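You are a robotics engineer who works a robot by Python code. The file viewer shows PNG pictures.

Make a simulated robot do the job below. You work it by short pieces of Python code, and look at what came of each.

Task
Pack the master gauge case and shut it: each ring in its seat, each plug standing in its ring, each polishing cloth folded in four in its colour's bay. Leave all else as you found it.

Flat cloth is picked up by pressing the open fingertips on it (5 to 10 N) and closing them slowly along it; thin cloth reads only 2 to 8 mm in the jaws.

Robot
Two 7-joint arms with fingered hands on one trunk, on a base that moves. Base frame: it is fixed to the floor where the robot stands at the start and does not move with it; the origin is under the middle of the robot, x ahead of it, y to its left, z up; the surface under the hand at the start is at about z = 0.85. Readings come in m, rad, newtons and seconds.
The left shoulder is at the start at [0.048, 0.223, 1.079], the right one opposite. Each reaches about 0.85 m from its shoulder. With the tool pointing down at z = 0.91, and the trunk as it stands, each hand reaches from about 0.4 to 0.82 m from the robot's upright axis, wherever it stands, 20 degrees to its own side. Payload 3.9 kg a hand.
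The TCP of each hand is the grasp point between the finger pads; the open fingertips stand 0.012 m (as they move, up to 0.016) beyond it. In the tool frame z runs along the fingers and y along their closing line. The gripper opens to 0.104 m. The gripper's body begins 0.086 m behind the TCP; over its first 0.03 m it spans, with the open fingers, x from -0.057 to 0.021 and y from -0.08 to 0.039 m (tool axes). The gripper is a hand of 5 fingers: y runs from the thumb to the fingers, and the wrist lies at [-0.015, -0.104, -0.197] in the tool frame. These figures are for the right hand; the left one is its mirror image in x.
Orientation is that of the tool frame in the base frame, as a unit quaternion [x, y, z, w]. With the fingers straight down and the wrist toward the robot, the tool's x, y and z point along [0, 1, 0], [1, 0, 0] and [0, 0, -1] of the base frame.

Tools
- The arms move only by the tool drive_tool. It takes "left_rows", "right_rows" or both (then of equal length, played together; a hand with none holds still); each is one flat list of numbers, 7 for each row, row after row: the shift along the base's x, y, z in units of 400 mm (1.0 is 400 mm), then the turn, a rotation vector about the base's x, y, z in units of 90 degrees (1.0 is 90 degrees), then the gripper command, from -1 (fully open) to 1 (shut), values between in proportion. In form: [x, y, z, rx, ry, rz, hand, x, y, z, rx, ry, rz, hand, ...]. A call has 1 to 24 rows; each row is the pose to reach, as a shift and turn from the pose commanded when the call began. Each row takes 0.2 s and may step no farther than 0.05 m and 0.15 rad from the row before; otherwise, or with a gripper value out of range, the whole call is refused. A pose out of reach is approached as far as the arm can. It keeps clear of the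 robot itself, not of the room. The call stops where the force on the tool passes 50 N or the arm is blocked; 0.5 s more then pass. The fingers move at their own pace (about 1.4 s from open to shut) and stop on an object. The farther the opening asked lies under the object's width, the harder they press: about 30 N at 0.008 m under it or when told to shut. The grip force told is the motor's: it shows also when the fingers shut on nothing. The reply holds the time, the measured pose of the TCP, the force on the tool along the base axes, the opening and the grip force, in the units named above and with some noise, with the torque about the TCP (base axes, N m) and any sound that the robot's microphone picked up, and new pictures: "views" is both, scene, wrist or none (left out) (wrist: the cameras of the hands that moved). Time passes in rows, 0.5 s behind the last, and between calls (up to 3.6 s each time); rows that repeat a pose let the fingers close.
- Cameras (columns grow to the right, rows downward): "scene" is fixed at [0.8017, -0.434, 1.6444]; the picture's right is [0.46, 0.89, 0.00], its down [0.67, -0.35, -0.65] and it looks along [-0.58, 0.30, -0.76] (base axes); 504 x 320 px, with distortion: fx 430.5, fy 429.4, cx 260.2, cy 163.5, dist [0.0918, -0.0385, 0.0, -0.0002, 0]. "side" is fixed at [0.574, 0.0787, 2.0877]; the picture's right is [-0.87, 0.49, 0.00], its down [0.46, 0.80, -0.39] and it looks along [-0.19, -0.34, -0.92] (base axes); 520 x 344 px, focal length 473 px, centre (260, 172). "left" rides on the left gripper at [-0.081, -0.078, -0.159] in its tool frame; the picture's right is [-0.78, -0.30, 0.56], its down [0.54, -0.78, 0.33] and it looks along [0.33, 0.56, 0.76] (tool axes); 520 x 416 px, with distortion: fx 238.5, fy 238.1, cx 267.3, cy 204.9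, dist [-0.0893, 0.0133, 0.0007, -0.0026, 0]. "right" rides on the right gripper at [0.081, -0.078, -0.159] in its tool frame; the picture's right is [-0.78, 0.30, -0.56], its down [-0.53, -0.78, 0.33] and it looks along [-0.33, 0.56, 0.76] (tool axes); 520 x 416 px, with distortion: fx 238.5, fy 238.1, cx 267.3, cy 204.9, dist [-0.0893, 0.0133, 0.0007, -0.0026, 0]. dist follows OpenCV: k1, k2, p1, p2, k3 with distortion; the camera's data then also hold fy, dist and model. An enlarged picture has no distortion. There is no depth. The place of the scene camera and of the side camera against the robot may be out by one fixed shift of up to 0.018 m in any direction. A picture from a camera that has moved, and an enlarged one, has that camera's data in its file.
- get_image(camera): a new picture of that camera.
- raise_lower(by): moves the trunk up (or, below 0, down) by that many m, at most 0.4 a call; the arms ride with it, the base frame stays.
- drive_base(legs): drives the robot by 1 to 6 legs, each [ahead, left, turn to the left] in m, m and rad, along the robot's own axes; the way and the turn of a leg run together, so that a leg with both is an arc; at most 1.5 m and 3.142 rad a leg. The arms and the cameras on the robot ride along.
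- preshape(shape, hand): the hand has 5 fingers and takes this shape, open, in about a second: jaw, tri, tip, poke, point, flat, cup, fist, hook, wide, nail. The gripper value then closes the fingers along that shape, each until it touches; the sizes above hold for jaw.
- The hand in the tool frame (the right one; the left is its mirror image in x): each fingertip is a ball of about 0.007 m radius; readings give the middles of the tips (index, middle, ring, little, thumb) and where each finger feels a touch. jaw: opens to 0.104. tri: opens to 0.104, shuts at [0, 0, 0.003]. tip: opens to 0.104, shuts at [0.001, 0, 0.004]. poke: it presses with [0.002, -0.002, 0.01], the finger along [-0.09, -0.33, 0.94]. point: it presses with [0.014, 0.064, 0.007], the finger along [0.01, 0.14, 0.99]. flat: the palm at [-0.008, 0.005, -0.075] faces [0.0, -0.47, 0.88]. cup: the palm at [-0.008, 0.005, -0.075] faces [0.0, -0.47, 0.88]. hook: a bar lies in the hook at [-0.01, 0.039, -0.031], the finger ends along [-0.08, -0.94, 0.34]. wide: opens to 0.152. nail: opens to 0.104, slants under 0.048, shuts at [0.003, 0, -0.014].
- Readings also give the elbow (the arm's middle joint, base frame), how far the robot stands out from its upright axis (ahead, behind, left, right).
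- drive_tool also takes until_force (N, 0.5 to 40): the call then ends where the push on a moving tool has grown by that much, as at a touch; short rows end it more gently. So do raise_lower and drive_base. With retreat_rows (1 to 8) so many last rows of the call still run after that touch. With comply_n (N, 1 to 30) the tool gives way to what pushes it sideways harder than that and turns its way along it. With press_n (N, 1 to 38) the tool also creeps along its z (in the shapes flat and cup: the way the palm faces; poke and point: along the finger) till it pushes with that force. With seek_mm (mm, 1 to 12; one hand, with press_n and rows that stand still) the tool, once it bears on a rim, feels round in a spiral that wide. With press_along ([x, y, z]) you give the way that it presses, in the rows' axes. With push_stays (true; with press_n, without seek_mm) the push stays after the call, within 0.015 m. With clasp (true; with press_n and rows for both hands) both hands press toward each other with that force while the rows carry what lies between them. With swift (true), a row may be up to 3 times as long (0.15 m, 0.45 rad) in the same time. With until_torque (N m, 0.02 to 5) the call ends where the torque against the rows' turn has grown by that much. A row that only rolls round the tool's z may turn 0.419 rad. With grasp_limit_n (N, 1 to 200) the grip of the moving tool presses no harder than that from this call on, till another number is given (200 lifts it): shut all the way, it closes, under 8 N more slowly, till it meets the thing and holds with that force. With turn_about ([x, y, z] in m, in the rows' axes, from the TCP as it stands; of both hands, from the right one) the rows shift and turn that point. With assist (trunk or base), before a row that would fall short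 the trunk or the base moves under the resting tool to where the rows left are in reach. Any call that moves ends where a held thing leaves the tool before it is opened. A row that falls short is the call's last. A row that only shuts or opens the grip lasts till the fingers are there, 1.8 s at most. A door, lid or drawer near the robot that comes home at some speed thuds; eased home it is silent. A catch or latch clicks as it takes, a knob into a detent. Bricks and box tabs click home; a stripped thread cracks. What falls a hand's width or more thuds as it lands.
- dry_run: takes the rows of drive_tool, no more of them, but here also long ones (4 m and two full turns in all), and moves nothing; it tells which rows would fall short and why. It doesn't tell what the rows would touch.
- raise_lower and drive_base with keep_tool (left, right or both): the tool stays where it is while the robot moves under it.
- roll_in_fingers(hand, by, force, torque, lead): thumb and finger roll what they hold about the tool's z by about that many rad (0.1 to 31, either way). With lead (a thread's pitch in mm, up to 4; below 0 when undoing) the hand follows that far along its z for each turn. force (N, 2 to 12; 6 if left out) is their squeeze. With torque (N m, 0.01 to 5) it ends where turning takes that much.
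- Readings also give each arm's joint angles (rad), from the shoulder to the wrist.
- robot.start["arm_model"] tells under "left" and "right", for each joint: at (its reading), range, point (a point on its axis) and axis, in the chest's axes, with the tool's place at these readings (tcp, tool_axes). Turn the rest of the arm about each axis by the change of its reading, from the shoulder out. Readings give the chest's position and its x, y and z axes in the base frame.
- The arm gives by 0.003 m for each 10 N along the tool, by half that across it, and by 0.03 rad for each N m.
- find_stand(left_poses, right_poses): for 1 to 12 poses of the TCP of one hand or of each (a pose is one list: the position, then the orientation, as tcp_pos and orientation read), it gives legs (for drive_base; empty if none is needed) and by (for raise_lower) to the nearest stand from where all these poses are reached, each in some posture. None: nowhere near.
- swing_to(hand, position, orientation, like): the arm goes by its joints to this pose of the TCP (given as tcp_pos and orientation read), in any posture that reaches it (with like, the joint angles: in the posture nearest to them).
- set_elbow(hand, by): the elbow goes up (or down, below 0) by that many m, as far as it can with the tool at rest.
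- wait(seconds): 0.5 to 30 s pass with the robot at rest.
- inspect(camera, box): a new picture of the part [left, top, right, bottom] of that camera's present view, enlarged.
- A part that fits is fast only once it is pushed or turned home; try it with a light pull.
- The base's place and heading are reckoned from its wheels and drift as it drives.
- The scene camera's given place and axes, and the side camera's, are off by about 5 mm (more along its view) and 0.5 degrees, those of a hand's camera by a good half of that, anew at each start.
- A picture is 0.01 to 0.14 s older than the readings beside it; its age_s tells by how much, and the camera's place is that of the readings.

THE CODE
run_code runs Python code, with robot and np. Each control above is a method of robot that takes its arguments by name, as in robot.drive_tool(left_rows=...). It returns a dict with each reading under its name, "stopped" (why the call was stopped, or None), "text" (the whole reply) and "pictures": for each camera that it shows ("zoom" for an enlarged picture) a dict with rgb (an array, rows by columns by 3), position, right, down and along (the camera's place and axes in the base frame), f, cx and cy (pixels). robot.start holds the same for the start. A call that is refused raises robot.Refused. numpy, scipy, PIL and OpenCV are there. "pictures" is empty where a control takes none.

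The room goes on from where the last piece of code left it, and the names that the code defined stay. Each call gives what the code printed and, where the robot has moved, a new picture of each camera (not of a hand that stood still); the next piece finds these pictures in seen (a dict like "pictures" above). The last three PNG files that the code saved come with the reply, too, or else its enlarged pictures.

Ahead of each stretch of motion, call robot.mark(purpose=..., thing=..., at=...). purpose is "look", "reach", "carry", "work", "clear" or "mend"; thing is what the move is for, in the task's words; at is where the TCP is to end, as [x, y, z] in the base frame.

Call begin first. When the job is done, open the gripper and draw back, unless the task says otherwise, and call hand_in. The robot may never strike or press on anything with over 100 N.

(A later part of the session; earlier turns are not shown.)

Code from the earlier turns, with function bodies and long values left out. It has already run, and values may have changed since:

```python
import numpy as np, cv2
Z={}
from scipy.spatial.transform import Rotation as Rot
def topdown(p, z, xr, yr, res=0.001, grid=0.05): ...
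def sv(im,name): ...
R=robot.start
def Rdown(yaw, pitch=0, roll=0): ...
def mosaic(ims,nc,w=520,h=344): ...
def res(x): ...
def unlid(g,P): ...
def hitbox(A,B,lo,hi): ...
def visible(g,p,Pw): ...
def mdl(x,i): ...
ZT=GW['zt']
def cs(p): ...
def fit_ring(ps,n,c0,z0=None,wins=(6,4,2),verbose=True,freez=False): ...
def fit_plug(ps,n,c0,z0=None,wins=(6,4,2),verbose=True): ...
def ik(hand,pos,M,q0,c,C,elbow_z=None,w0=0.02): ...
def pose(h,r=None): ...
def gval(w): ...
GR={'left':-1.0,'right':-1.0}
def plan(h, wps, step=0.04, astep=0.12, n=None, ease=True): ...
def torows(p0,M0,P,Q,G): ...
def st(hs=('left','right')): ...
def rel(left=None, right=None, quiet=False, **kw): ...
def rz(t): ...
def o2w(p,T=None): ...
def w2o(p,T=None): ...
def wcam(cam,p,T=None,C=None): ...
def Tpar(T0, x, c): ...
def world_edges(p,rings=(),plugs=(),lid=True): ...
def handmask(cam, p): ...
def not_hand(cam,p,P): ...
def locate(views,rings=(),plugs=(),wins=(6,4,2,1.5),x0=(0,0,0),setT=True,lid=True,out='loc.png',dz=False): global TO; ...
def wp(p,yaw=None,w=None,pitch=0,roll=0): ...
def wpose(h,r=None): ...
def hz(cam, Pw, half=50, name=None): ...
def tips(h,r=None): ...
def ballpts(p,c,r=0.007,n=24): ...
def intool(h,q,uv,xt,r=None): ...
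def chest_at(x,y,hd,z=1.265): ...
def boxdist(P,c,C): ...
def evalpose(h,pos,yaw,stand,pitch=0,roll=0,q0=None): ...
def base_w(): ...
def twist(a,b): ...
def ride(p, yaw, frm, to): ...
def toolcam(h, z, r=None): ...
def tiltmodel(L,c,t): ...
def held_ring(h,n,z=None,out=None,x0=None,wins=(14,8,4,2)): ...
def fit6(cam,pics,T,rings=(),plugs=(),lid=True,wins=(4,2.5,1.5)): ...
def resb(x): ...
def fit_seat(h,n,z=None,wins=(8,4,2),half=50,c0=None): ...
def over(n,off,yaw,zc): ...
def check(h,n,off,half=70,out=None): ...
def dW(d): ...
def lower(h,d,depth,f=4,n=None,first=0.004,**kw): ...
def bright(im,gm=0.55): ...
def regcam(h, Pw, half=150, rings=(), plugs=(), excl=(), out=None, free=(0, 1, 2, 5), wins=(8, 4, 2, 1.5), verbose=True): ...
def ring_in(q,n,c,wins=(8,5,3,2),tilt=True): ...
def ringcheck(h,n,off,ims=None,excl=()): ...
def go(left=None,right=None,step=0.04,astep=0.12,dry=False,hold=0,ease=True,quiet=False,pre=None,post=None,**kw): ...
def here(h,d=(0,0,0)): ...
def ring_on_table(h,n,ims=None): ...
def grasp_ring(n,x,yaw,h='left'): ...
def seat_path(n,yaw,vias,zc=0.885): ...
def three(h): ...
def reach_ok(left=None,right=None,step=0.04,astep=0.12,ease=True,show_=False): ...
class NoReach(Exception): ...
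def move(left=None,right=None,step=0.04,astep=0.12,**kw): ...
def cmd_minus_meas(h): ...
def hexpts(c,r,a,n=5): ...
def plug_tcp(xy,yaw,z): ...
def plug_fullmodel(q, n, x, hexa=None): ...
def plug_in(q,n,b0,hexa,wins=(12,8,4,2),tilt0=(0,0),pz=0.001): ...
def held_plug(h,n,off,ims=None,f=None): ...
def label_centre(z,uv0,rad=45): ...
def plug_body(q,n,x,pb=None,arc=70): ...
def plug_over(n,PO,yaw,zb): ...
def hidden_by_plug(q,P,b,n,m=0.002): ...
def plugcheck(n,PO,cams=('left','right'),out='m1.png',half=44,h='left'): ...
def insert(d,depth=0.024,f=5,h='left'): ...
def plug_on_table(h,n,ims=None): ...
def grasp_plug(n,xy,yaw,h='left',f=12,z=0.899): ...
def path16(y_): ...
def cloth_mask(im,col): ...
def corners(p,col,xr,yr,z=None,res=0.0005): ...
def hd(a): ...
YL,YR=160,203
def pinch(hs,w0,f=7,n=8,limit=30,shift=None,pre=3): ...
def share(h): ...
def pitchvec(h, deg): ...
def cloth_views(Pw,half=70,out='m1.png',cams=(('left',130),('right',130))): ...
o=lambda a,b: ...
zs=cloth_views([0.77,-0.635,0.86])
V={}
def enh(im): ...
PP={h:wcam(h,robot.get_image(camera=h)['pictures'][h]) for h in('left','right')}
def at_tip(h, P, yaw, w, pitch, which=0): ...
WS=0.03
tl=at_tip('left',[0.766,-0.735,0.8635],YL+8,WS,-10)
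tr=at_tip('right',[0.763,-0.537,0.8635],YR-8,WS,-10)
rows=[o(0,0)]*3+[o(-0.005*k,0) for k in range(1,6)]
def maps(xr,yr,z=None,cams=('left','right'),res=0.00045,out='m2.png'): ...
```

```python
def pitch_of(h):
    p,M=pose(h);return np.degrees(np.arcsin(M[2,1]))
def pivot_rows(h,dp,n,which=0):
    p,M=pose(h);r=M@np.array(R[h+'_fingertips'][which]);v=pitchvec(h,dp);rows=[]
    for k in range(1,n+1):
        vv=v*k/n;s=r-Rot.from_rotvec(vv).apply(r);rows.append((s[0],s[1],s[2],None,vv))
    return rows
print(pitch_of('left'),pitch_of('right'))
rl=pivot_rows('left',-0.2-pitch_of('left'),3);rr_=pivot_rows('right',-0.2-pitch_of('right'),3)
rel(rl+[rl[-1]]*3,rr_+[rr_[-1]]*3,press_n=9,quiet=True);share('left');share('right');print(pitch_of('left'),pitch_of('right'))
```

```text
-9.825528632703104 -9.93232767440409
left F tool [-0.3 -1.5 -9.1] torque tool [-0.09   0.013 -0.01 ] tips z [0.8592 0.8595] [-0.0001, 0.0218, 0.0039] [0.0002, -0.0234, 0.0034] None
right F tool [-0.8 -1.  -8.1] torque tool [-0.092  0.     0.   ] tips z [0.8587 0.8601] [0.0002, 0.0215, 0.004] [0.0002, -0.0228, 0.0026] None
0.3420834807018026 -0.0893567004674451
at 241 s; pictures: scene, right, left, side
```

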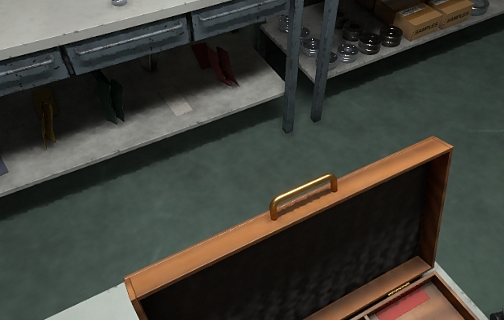

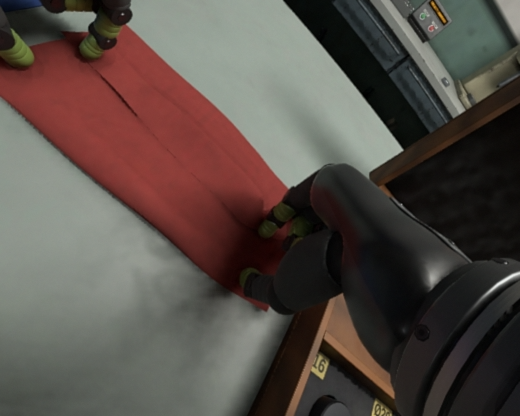

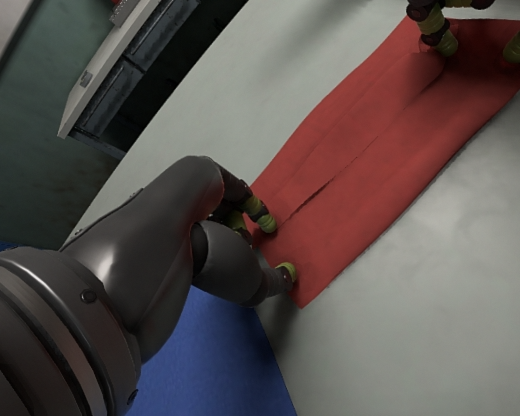

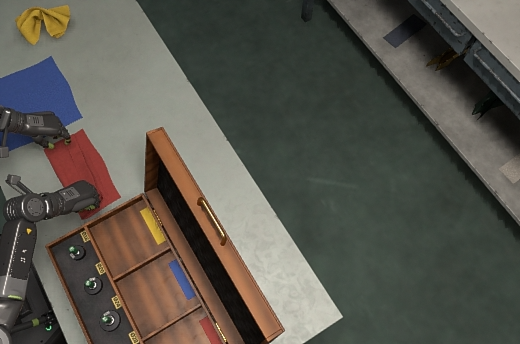

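```python
def spread(hs,w0,w1,dp=0.0,n=6,f=9,keep='thumb',**kw):
    rows={}
    for h in hs:
        p,M=pose(h);d=np.r_[M[:2,1],0];d/=np.linalg.norm(d);v=pitchvec(h,dp);sg={'thumb':1,'index':-1,'mid':0}[keep]
        rows[h]=[(0,0,0,gval(w0),v)]+[tuple(sg*d*(w1-w0)/2*(k+1)/n)+(gval(w0+(w1-w0)*(k+1)/n),v) for k in range(n)]
        rows[h].append(rows[h][-1])
    rel(**rows,press_n=f,quiet=True,**kw)
    for h in hs: share(h)
spread(('left','right'),0.03,0.056,dp=0.15)
print(tips('left')[[0,4]].round(4),tips('right')[[0,4]].round(4))
maps((0.64,0.88),(-0.80,-0.47));
```

```text
left F tool [-0.2  2.4 -7.2] torque tool [-0.225  0.008  0.011] tips z [0.8594 0.8609] [-0.0013, 0.0257, 0.0032] [-0.0013, -0.0205, 0.0013] None
right F tool [ 0.8  0.1 -5.7] torque tool [-0.02  -0.004 -0.01 ] tips z [0.8599 0.861 ] [0.0013, 0.0147, 0.0007] [0.0016, -0.015, -0.0004] None
[[ 0.7239 -0.7298  0.8594]
 [ 0.769  -0.7397  0.8609]] [[ 0.7325 -0.5373  0.8599]
 [ 0.7613 -0.5299  0.861 ]]
at 243 s; pictures: scene, right, left, side, m2.png
```

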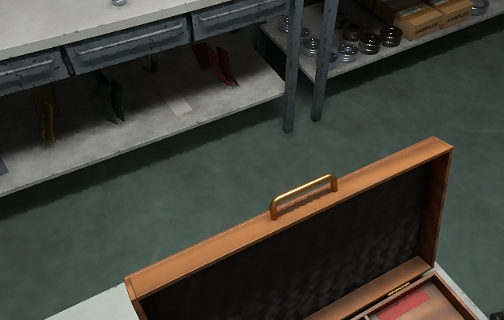

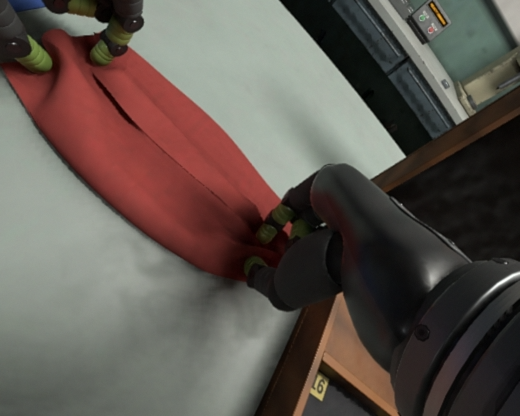

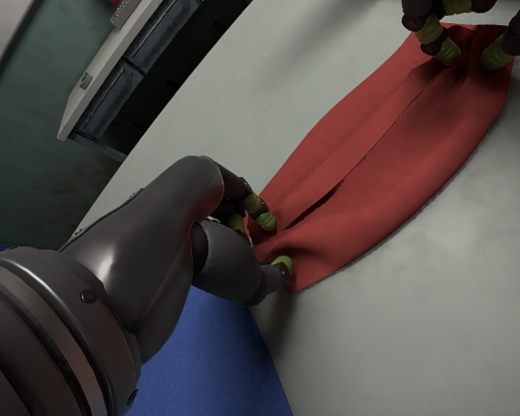

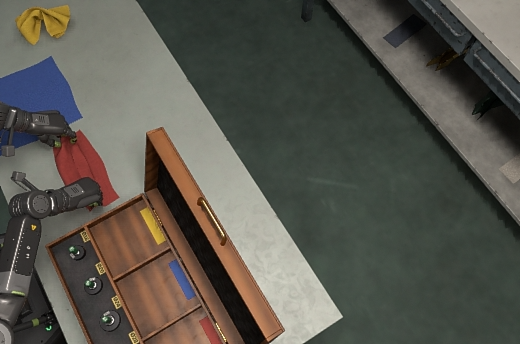

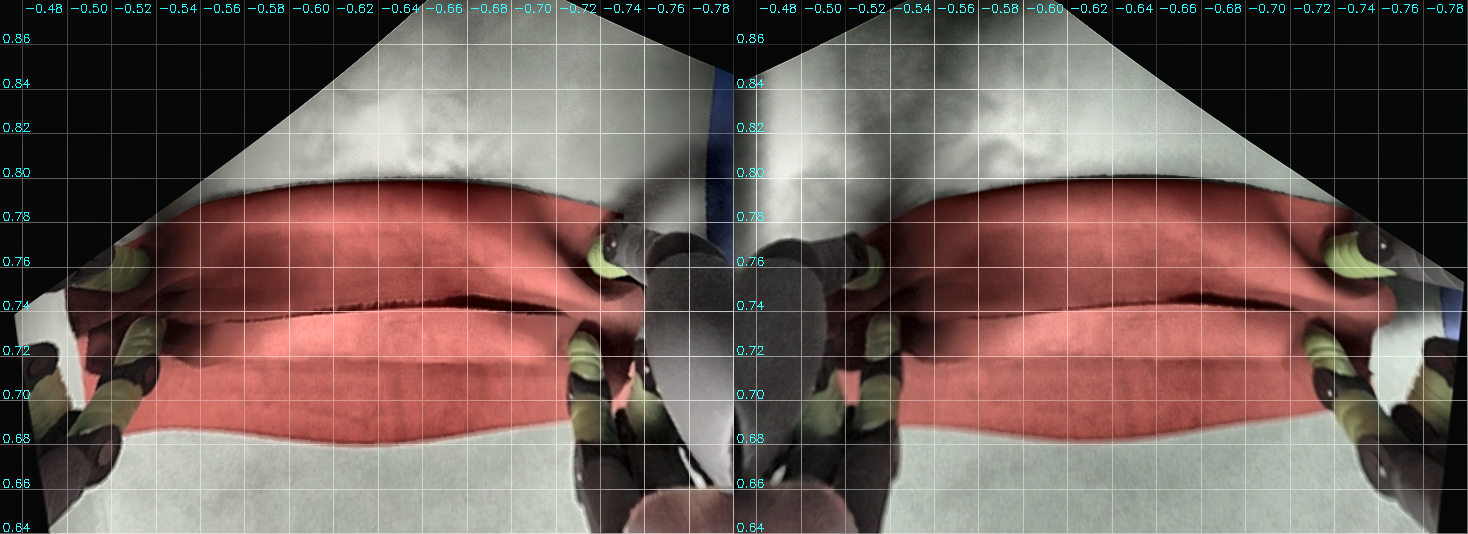

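```python
print(R['text']);print(GR,0.052*(1-GR['left']))
sv(mosaic([enh(hz(c,wpose(h)[0],hf)['rgb']) for c,h,hf in(('left','left',70),('right','right',70),('right','left',50),('left','right',50))],2,h=417),'m1.png')
```

```text
time: 242.8
left_tcp_pos: [0.7891, -0.7333, 0.8624]
left_orientation: [-0.61, 0.792, 0.004, -0.001]
left_contact_force: [-2.2, 0.8, 7.2]
left_torque: [0.05, 0.22, -0.01]
left_gripper_width: 0.0412
left_grip_force: 6.2
left_shape: tip
left_fingertips: [[-0.0013, 0.0257, 0.0032], [0.0084, -0.0037, -0.05], [0.0246, -0.0078, -0.0576], [0.0364, -0.0077, -0.064], [-0.0013, -0.0205, 0.0013]]
left_joint angles: [0.773, 0.527, -1.126, 1.655, 0.447, -1.115, 0.817]
left_elbow: [1.0714, -1.0189, 1.0634]
right_tcp_pos: [0.7953, -0.529, 0.8606]
right_orientation: [0.78, -0.626, -0.001, 0.001]
right_contact_force: [0.1, -0.8, 5.7]
right_torque: [0.0, 0.02, 0.01]
right_gripper_width: 0.0362
right_grip_force: 8.4
right_shape: tip
right_fingertips: [[0.0013, 0.0147, 0.0007], [-0.0096, -0.0038, -0.0505], [-0.0251, -0.0071, -0.0591], [-0.0358, -0.0079, -0.0648], [0.0016, -0.015, -0.0004]]
right_joint angles: [0.82, 0.595, -1.208, 1.684, 0.471, -1.087, 0.89]
right_elbow: [1.08, -0.2506, 1.0775]
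left joints allow a turn about the tool's z of: [2.269, -1.92]
right joints allow a turn about the tool's z of: [1.571, -2.443]
trunk travel left (down, up): [-0.38, 0.011]
robot x, y, heading: [1.2944, -0.6449, 3.135]
stands out: [0.555, 0.31, 0.448, 0.467]
chest position: [1.3248, -0.6458, 1.2666]
chest axes: [[-1.0, 0.0091, -0.0011], [-0.0091, -1.0, 0.0002], [-0.0011, 0.0002, 1.0]]
{'left': -0.0769230769230771, 'right': -0.0769230769230771} 0.05600000000000001
at 243 s; pictures: m1.png
```

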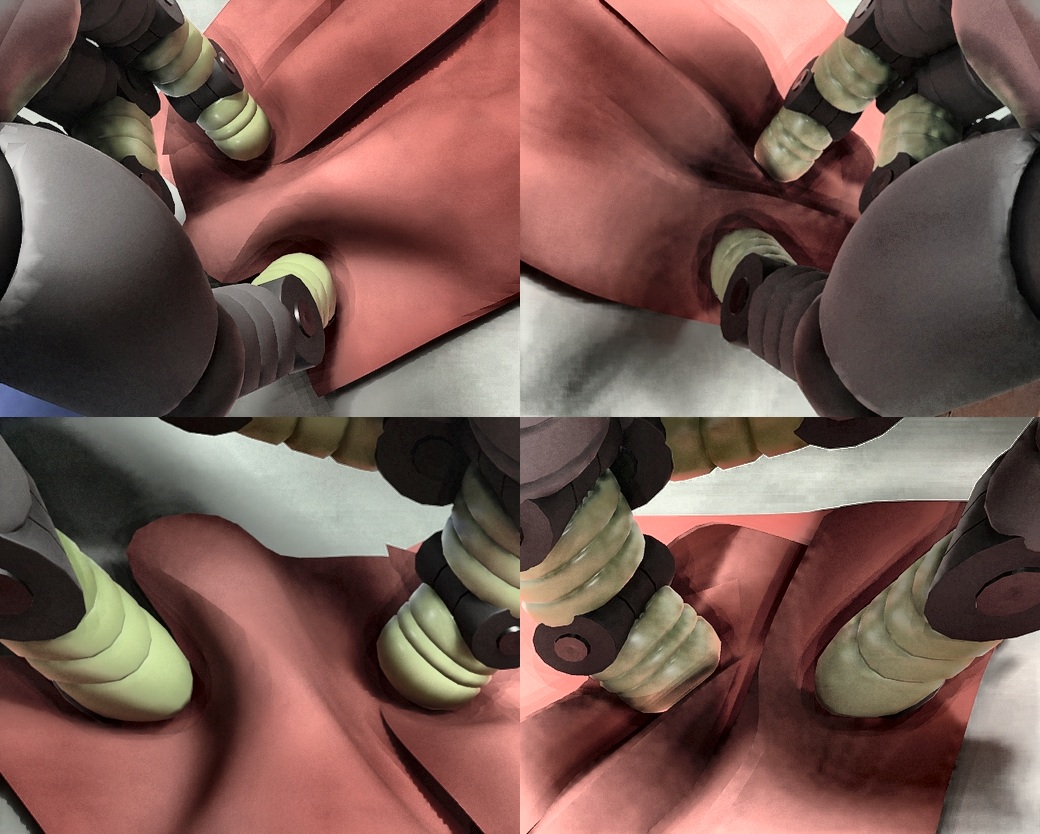

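```python
rows=[(0,0,0,gval(0.056))]*4+[(0,0,0,gval(0.062))]*2+[(0,0,0,gval(0.068))]*3
rel(rows,rows,press_n=3.5,quiet=True);share('left');share('right');print(R['left_gripper_width'],R['right_gripper_width'],R['left_grip_force'],R['right_grip_force'])
print(tips('left')[[0,4]].round(4),tips('right')[[0,4]].round(4))
maps((0.64,0.88),(-0.80,-0.47));
```

```text
left F tool [-0.1  0.5 -5.9] torque tool [-0.243 -0.019 -0.04 ] tips z [0.8584 0.8581] [0.0001, 0.0447, 0.0039] [-0.0006, -0.0416, 0.0037] [None, None, None, None, [-0.0041, -0.046, 0.0118]]
right F tool [ 0.5  0.4 -2.4] torque tool [-0.039 -0.009 -0.   ] tips z [0.8601 0.861 ] [0.002, 0.0128, -0.0001] [0.0021, -0.0124, -0.001] None
0.073 0.0337 0.0 7.1
[[ 0.7066 -0.7267  0.8584]
 [ 0.791  -0.7444  0.8581]] [[ 0.7362 -0.538   0.8601]
 [ 0.7606 -0.5317  0.861 ]]
at 248 s; pictures: scene, left, side, m2.png
```

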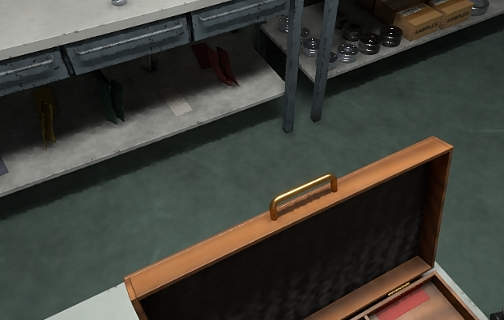

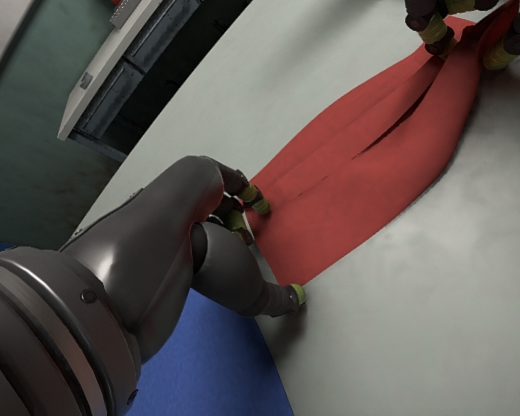

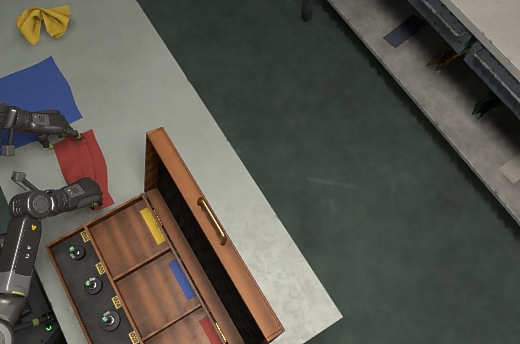

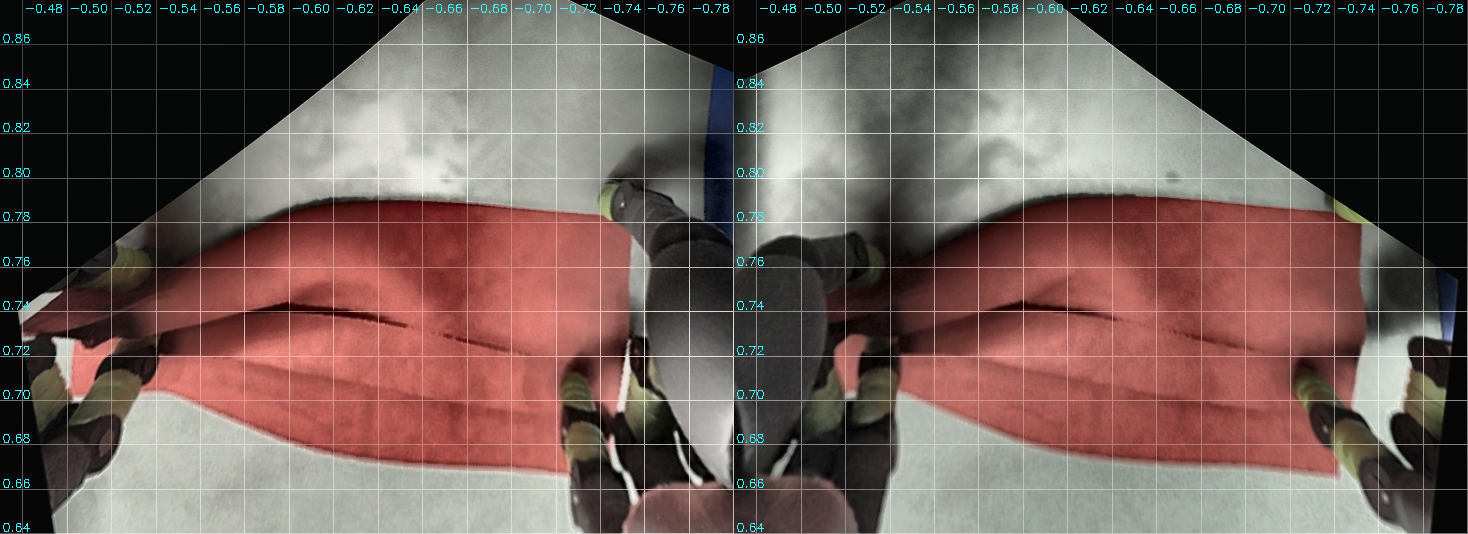

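```python
print(R['text'])
sv(mosaic([enh(hz(c,wpose(h)[0],hf)['rgb']) for c,h,hf in(('left','left',90),('right','right',70),('side','right',40),('left','right',50))],2,h=417),'m1.png')
```

```text
time: 247.6
left_tcp_pos: [0.7907, -0.7329, 0.862]
left_orientation: [-0.611, 0.792, 0.003, -0.001]
left_contact_force: [-0.4, 0.2, 5.9]
left_mean force: [0.18, 0.4, 5.86]
left_torque: [0.08, 0.23, 0.04]
left_gripper_width: 0.073
left_grip_force: 0.0
left_shape: tip
left_fingertips: [[0.0001, 0.0447, 0.0039], [0.0084, -0.0037, -0.0469], [0.0238, -0.0072, -0.0556], [0.0362, -0.0086, -0.0618], [-0.0006, -0.0416, 0.0037]]
left_touch: [-, -, -, -, [-0.0041, -0.046, 0.0118]]
left_joint angles: [0.773, 0.527, -1.124, 1.656, 0.449, -1.121, 0.815]
left_elbow: [1.0714, -1.0189, 1.0634]
right_tcp_pos: [0.797, -0.5297, 0.86]
right_orientation: [0.779, -0.627, -0.001, 0.001]
right_contact_force: [-0.3, -0.6, 2.4]
right_mean force: [-0.25, -0.27, 6.08]
right_torque: [0.0, 0.04, 0.0]
right_gripper_width: 0.0337
right_grip_force: 7.1
right_shape: tip
right_fingertips: [[0.002, 0.0128, -0.0001], [-0.0095, -0.004, -0.0505], [-0.0257, -0.0081, -0.061], [-0.0356, -0.0077, -0.0658], [0.0021, -0.0124, -0.001]]
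right_joint angles: [0.815, 0.597, -1.204, 1.688, 0.466, -1.087, 0.89]
right_elbow: [1.0792, -0.2521, 1.0787]
left joints allow a turn about the tool's z of: [2.269, -1.745]
right joints allow a turn about the tool's z of: [1.571, -2.443]
trunk travel left (down, up): [-0.38, 0.011]
robot x, y, heading: [1.2943, -0.6449, 3.135]
stands out: [0.562, 0.31, 0.448, 0.467]
chest position: [1.3246, -0.6453, 1.2668]
chest axes: [[-1.0, 0.0091, -0.0019], [-0.0091, -1.0, 0.0003], [-0.0019, 0.0003, 1.0]]
at 248 s; pictures: m1.png
```

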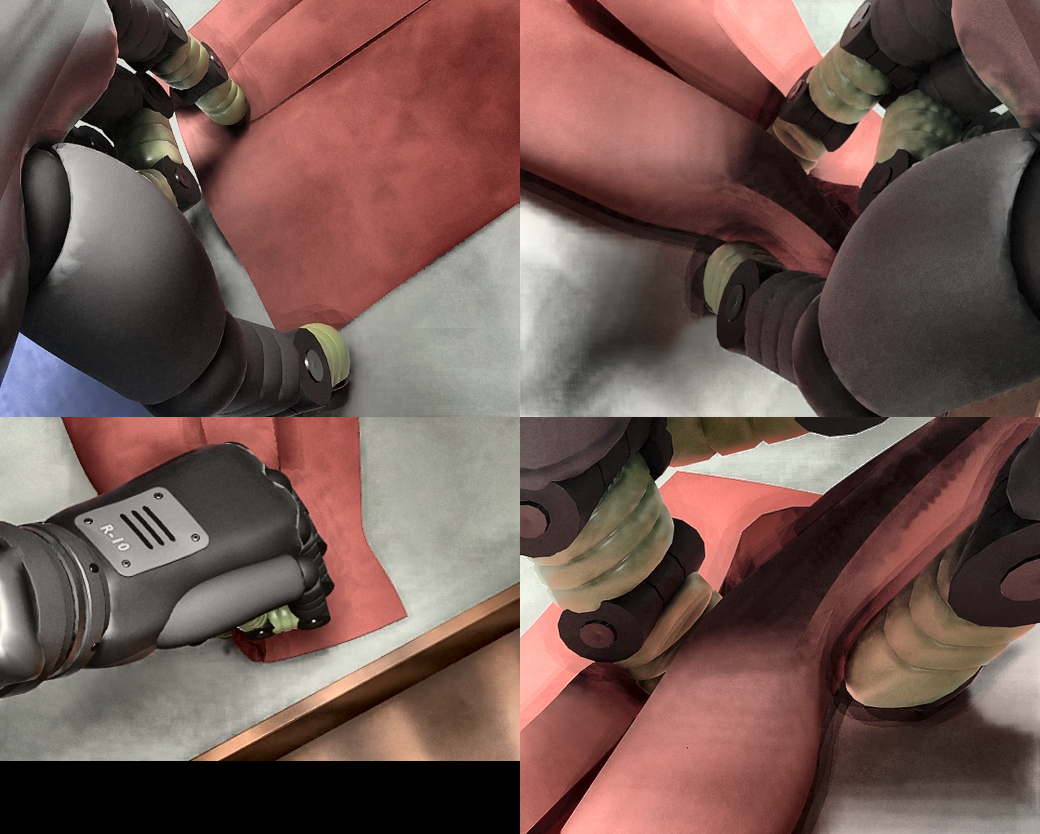

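```python
robot.mark(purpose='mend',thing='red polishing cloth',at=w2o(here('right',(0,0,0.08))).tolist())
g_=gval(0.06)
rows=[(0,0,0.005,g_),(0,0,0.007,g_),(0,0,0.007,g_),(0,0,0.012,g_),(0,0,0.03,g_),(0,0,0.06,g_),(0,0,0.08,g_)]
rel(rows,rows)
maps((0.62,0.86),(-0.80,-0.47));
```

```text
left tcp [ 0.793  -0.7327  0.9377] yaw 165.3 z [ 0.006 -0.001 -1.   ] F [1.2, 0.2, 0.1] w 0.0596 grip 0.0 elbow [1.0547, -1.0226, 1.0908] q [0.867, 0.552, -1.059, 1.794, 0.559, -1.309, 0.799]
right tcp [ 0.799  -0.5317  0.9402] yaw -167.7 z [-0.     0.003 -1.   ] F [-1.1, 0.7, 0.2] w 0.0612 grip 0.0 elbow [1.0665, -0.2414, 1.1056] q [0.918, 0.627, -1.134, 1.834, 0.588, -1.276, 0.869]
left joints allow a turn about the tool's z of: [3.316, -2.443] | right joints allow a turn about the tool's z of: [2.269, -3.316] | robot x, y, heading: [1.2943, -0.6449, 3.135] | chest position: [1.324, -0.6457, 1.267]
at 251 s; pictures: scene, right, left, side, m2.png
```

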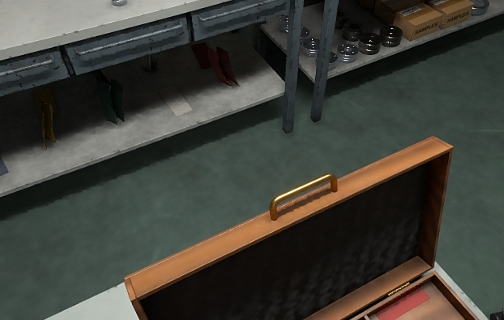

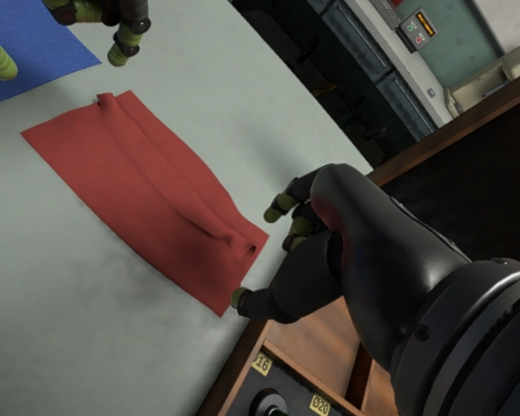

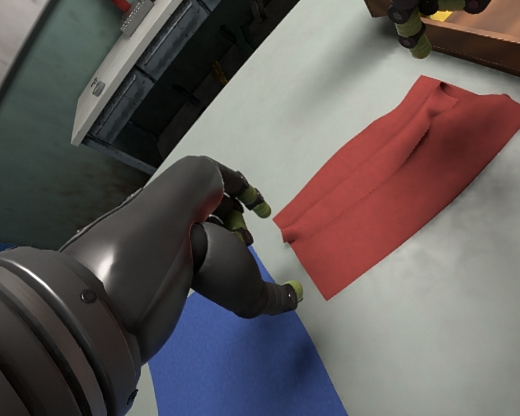

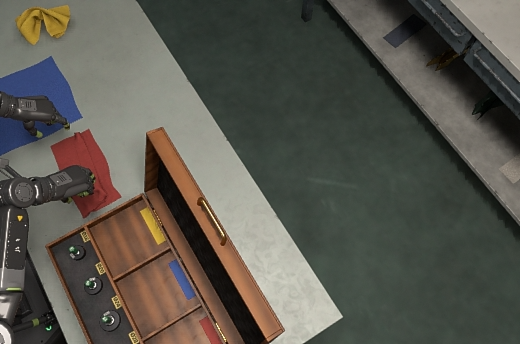

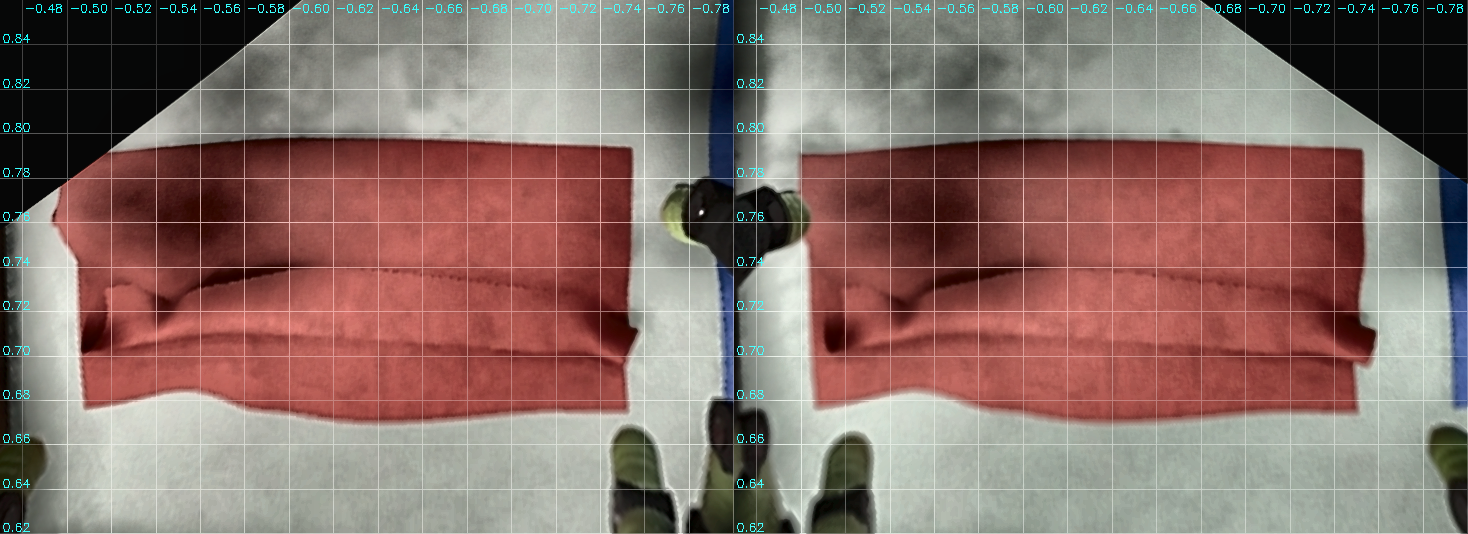

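```python
V={}
for nm,c,P_,hf in(('a','left',[0.715,-0.525,0.857],30),('b','right',[0.715,-0.525,0.857],40),('c','side',[0.715,-0.525,0.857],22),('d','right',[0.715,-0.745,0.857],30),('e','left',[0.715,-0.745,0.857],40),('f','side',[0.715,-0.745,0.857],22)):
    V[nm]=wcam(c,hz(c,P_,hf))
sv(mosaic([enh(V[k]['rgb']) for k in 'abcdef'],3,h=417),'m1.png')
```

```text
at 251 s; pictures: m1.png
```

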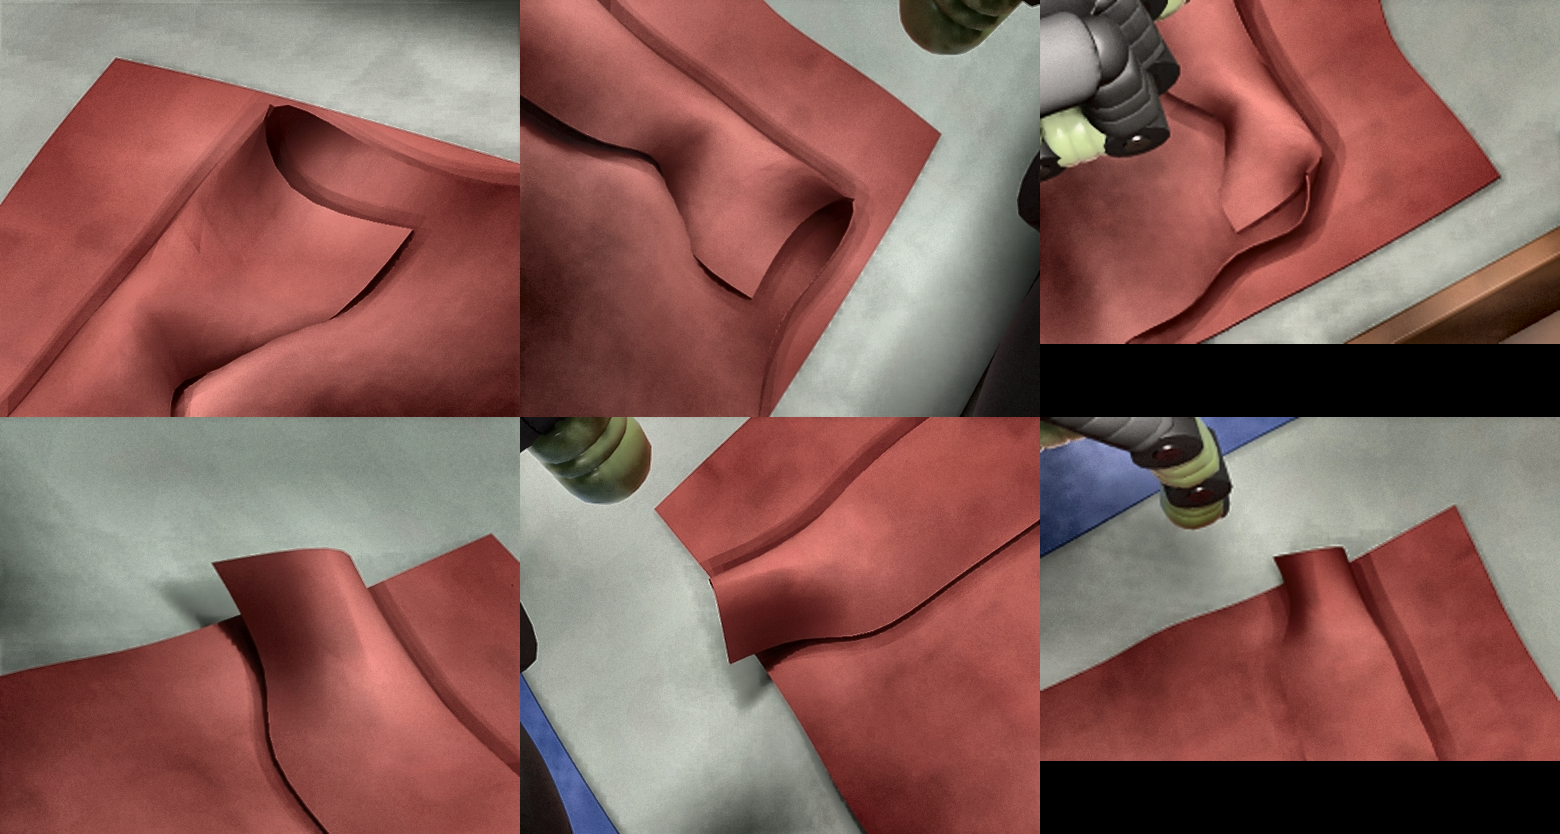

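```python
sR=tuple(base_w()[:2])+(np.degrees(base_w()[2]),)
for h,p,yaw in (('left',(0.685,-0.733,0.86),90),('left',(0.685,-0.733,0.86),100),('left',(0.685,-0.733,0.86),80),('right',(0.685,-0.526,0.86),270),('right',(0.685,-0.526,0.86),260),('left',(0.76,-0.733,1.14),100),('right',(0.76,-0.526,1.14),260),('left',(0.9,-0.733,0.98),100),('right',(0.9,-0.526,0.98),260)):
    print(h,p,yaw,evalpose(h,p,yaw,sR))
for h in('left','right'): print(h,corners(wcam(h,robot.get_image(camera=h)['pictures'][h]),'red',(0.6,1.0),(-0.79,-0.47)))
```

```text
left (0.685, -0.733, 0.86) 90 {'q': array([ 1.03,  0.16, -0.84,  0.6 ,  1.42, -1.31, -1.44]), 'err': np.float64(0.0003), 'ext': np.float64(0.613), 'self': np.float64(0.119), 'lim': np.float64(0.56), 'elbow': array([ 0.96, -0.9 ,  1.11])}
left (0.685, -0.733, 0.86) 100 {'q': array([ 0.98,  0.25, -0.9 ,  0.8 ,  1.42, -1.2 , -1.19]), 'err': np.float64(0.0002), 'ext': np.float64(0.596), 'self': np.float64(0.125), 'lim': np.float64(0.65), 'elbow': array([ 0.98, -0.93,  1.1 ])}
left (0.685, -0.733, 0.86) 80 {'q': array([ 1.14,  0.03, -0.75,  0.28,  1.35, -1.41, -1.74]), 'err': np.float64(0.0009), 'ext': np.float64(0.63), 'self': np.float64(0.111), 'lim': np.float64(0.24), 'elbow': array([ 0.94, -0.86,  1.14])}
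right (0.685, -0.526, 0.86) 270 {'q': array([ 0.98,  0.29, -0.85,  0.77,  1.46, -1.29, -1.36]), 'err': np.float64(0.0002), 'ext': np.float64(0.599), 'self': np.float64(0.126), 'lim': np.float64(0.69), 'elbow': array([ 0.96, -0.34,  1.1 ])}
right (0.685, -0.526, 0.86) 260 {'q': array([ 0.93,  0.36, -0.9 ,  0.92,  1.45, -1.17, -1.12]), 'err': np.float64(0.0001), 'ext': np.float64(0.582), 'self': np.float64(0.132), 'lim': np.float64(0.77), 'elbow': array([ 0.97, -0.31,  1.09])}
left (0.76, -0.733, 1.14) 100 {'q': array([ 1.28,  0.51, -0.87,  1.49,  1.6 , -1.54, -0.54]), 'err': np.float64(0.0001), 'ext': np.float64(0.49), 'self': np.float64(0.159), 'lim': np.float64(0.47), 'elbow': array([ 0.97, -1.01,  1.19])}
right (0.76, -0.526, 1.14) 260 {'q': array([ 1.26,  0.62, -0.86,  1.57,  1.62, -1.52, -0.5 ]), 'err': np.float64(0.0001), 'ext': np.float64(0.474), 'self': np.float64(0.164), 'lim': np.float64(0.49), 'elbow': array([ 0.96, -0.24,  1.19])}
left (0.9, -0.733, 0.98) 100 {'q': array([ 1.  ,  0.86, -1.18,  2.08,  1.43, -1.08, -0.35]), 'err': np.float64(0.0001), 'ext': np.float64(0.355), 'self': np.float64(0.184), 'lim': np.float64(0.44), 'elbow': array([ 1.06, -1.1 ,  1.15])}
right (0.9, -0.526, 0.98) 260 {'q': array([ 0.99,  0.96, -1.19,  2.13,  1.42, -1.03, -0.31]), 'err': np.float64(0.0001), 'ext': np.float64(0.341), 'self': np.float64(0.187), 'lim': np.float64(0.38), 'elbow': array([ 1.05, -0.16,  1.16])}
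left {'near+': array([ 0.776, -0.495]), 'near-': array([ 0.7925, -0.754 ]), 'far+': array([ 0.676 , -0.5065]), 'far-': array([ 0.674 , -0.7515])}
right {'near+': array([ 0.789 , -0.4995]), 'near-': array([ 0.7915, -0.7535]), 'far+': array([ 0.677 , -0.5065]), 'far-': array([ 0.674, -0.751])}
at 251 s; pictures: none, as the robot has not moved
```

```python
import inspect as _i
st()
zs=cloth_views([0.73,-0.63,ZT],75)
PP=maps((0.6,0.9),(-0.8,-0.45))
p=robot.get_image(camera='side')['pictures']['side'];sv(cv2.resize(bright(p['rgb'],.8),None,fx=2,fy=2,interpolation=cv2.INTER_CUBIC),'m3.png')
```

```text
left tcp [ 0.793  -0.7327  0.9377] yaw 165.3 z [ 0.006 -0.001 -1.   ] F [1.2, 0.2, 0.1] w 0.0596 grip 0.0 elbow [1.0547, -1.0226, 1.0908] q [0.867, 0.552, -1.059, 1.794, 0.559, -1.309, 0.799]
right tcp [ 0.799  -0.5317  0.9402] yaw -167.7 z [-0.     0.003 -1.   ] F [-1.1, 0.7, 0.2] w 0.0612 grip 0.0 elbow [1.0665, -0.2414, 1.1056] q [0.918, 0.627, -1.134, 1.834, 0.588, -1.276, 0.869]
left joints allow a turn about the tool's z of: [3.316, -2.443] | right joints allow a turn about the tool's z of: [2.269, -3.316] | robot x, y, heading: [1.2943, -0.6449, 3.135] | chest position: [1.324, -0.6457, 1.267]
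at 251 s; pictures: m1.png, m2.png, m3.png
```

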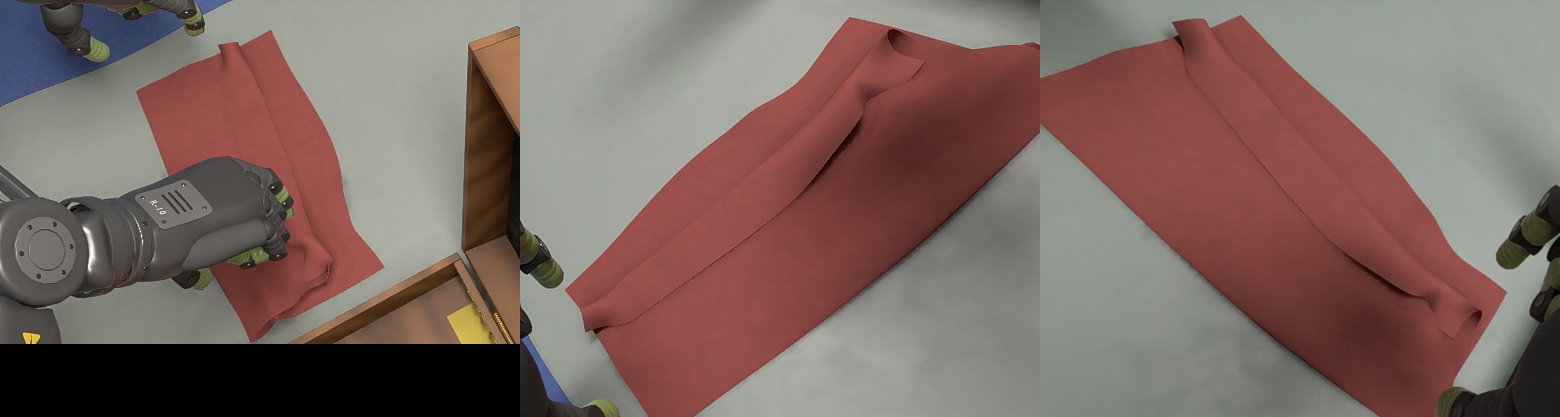

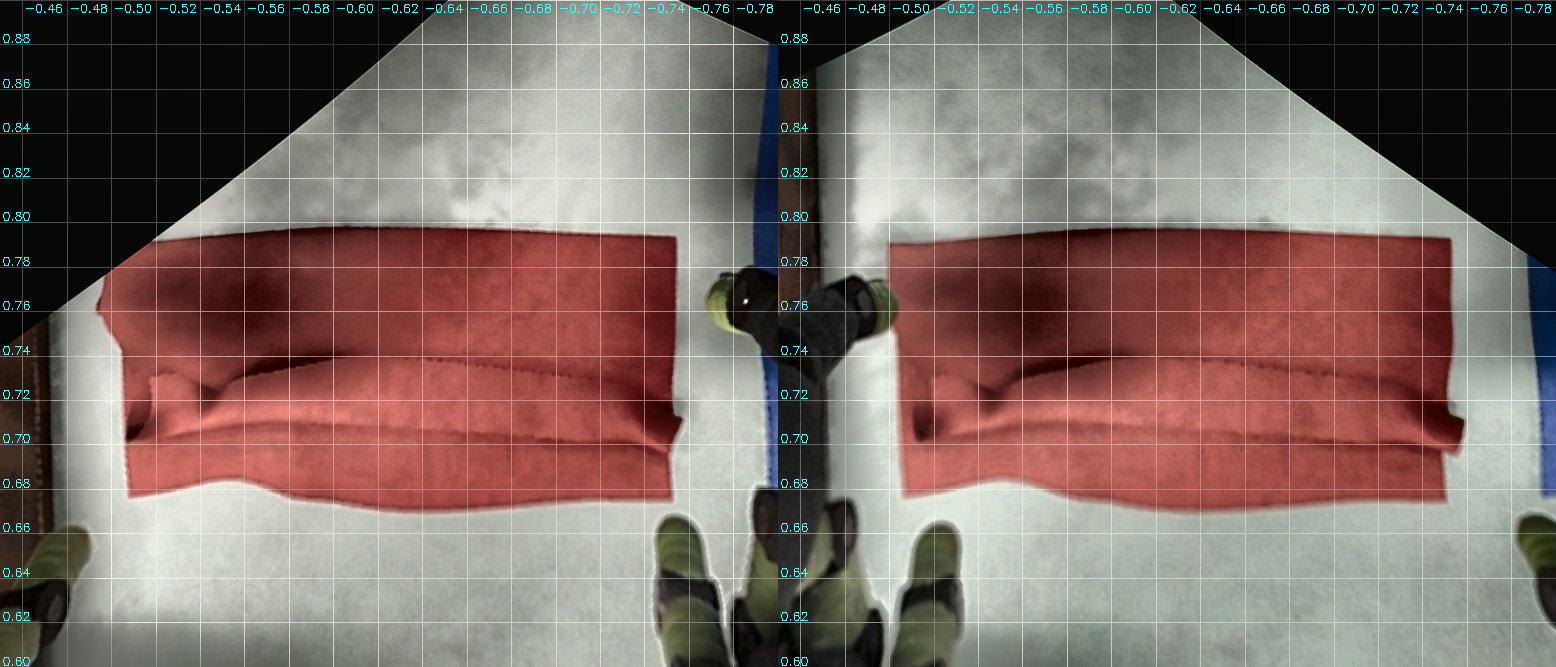

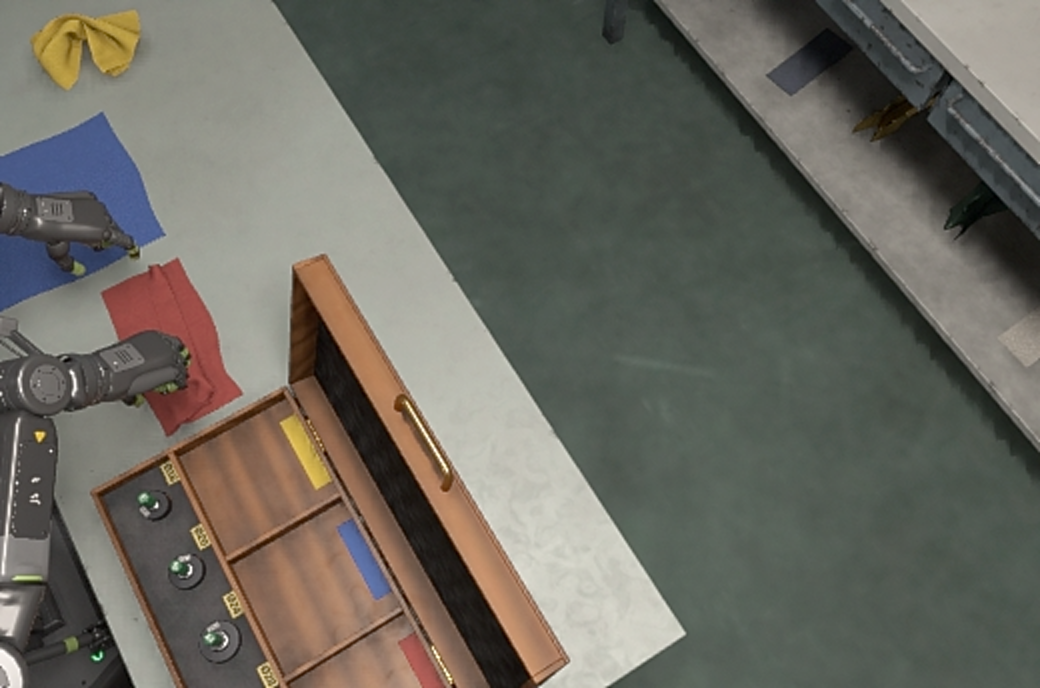

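```python
for nm in ['P2','P3','P4','P5','P6','P7','PT']:
    v=globals()[nm];print(nm,type(v),list(v.keys()) if isinstance(v,dict) else None)
ims=[bright(Z[k]['rgb'],.7) for k in ['a1','a2','a3','a4','a5','a6','a7','r6','r7']]
sv(mosaic(ims,3,h=340),'m1.png')
z=robot.inspect(camera='side',box=[0,230,172,344])['pictures']['zoom'];Z['base']=z
sv(cv2.resize(bright(z['rgb'],.5),None,fx=2,fy=2,interpolation=cv2.INTER_CUBIC),'m2.png')
ims=[bright(robot.get_image(camera=c)['pictures'][c]['rgb'],.7) for c in('left','right','scene')]
sv(mosaic(ims,3,h=416),'m3.png')
```

```text
P2 <class 'dict'> ['scene', 'right', 'left', 'side']
P3 <class 'dict'> ['scene', 'right', 'left', 'side']
P4 <class 'dict'> ['scene', 'right', 'left', 'side']
P5 <class 'dict'> ['scene', 'right', 'left', 'side']
P6 <class 'dict'> ['scene', 'right', 'left', 'side']
P7 <class 'dict'> ['scene', 'right', 'left', 'side']
PT <class 'float'> None
at 251 s; pictures: m1.png, m2.png, m3.png
```

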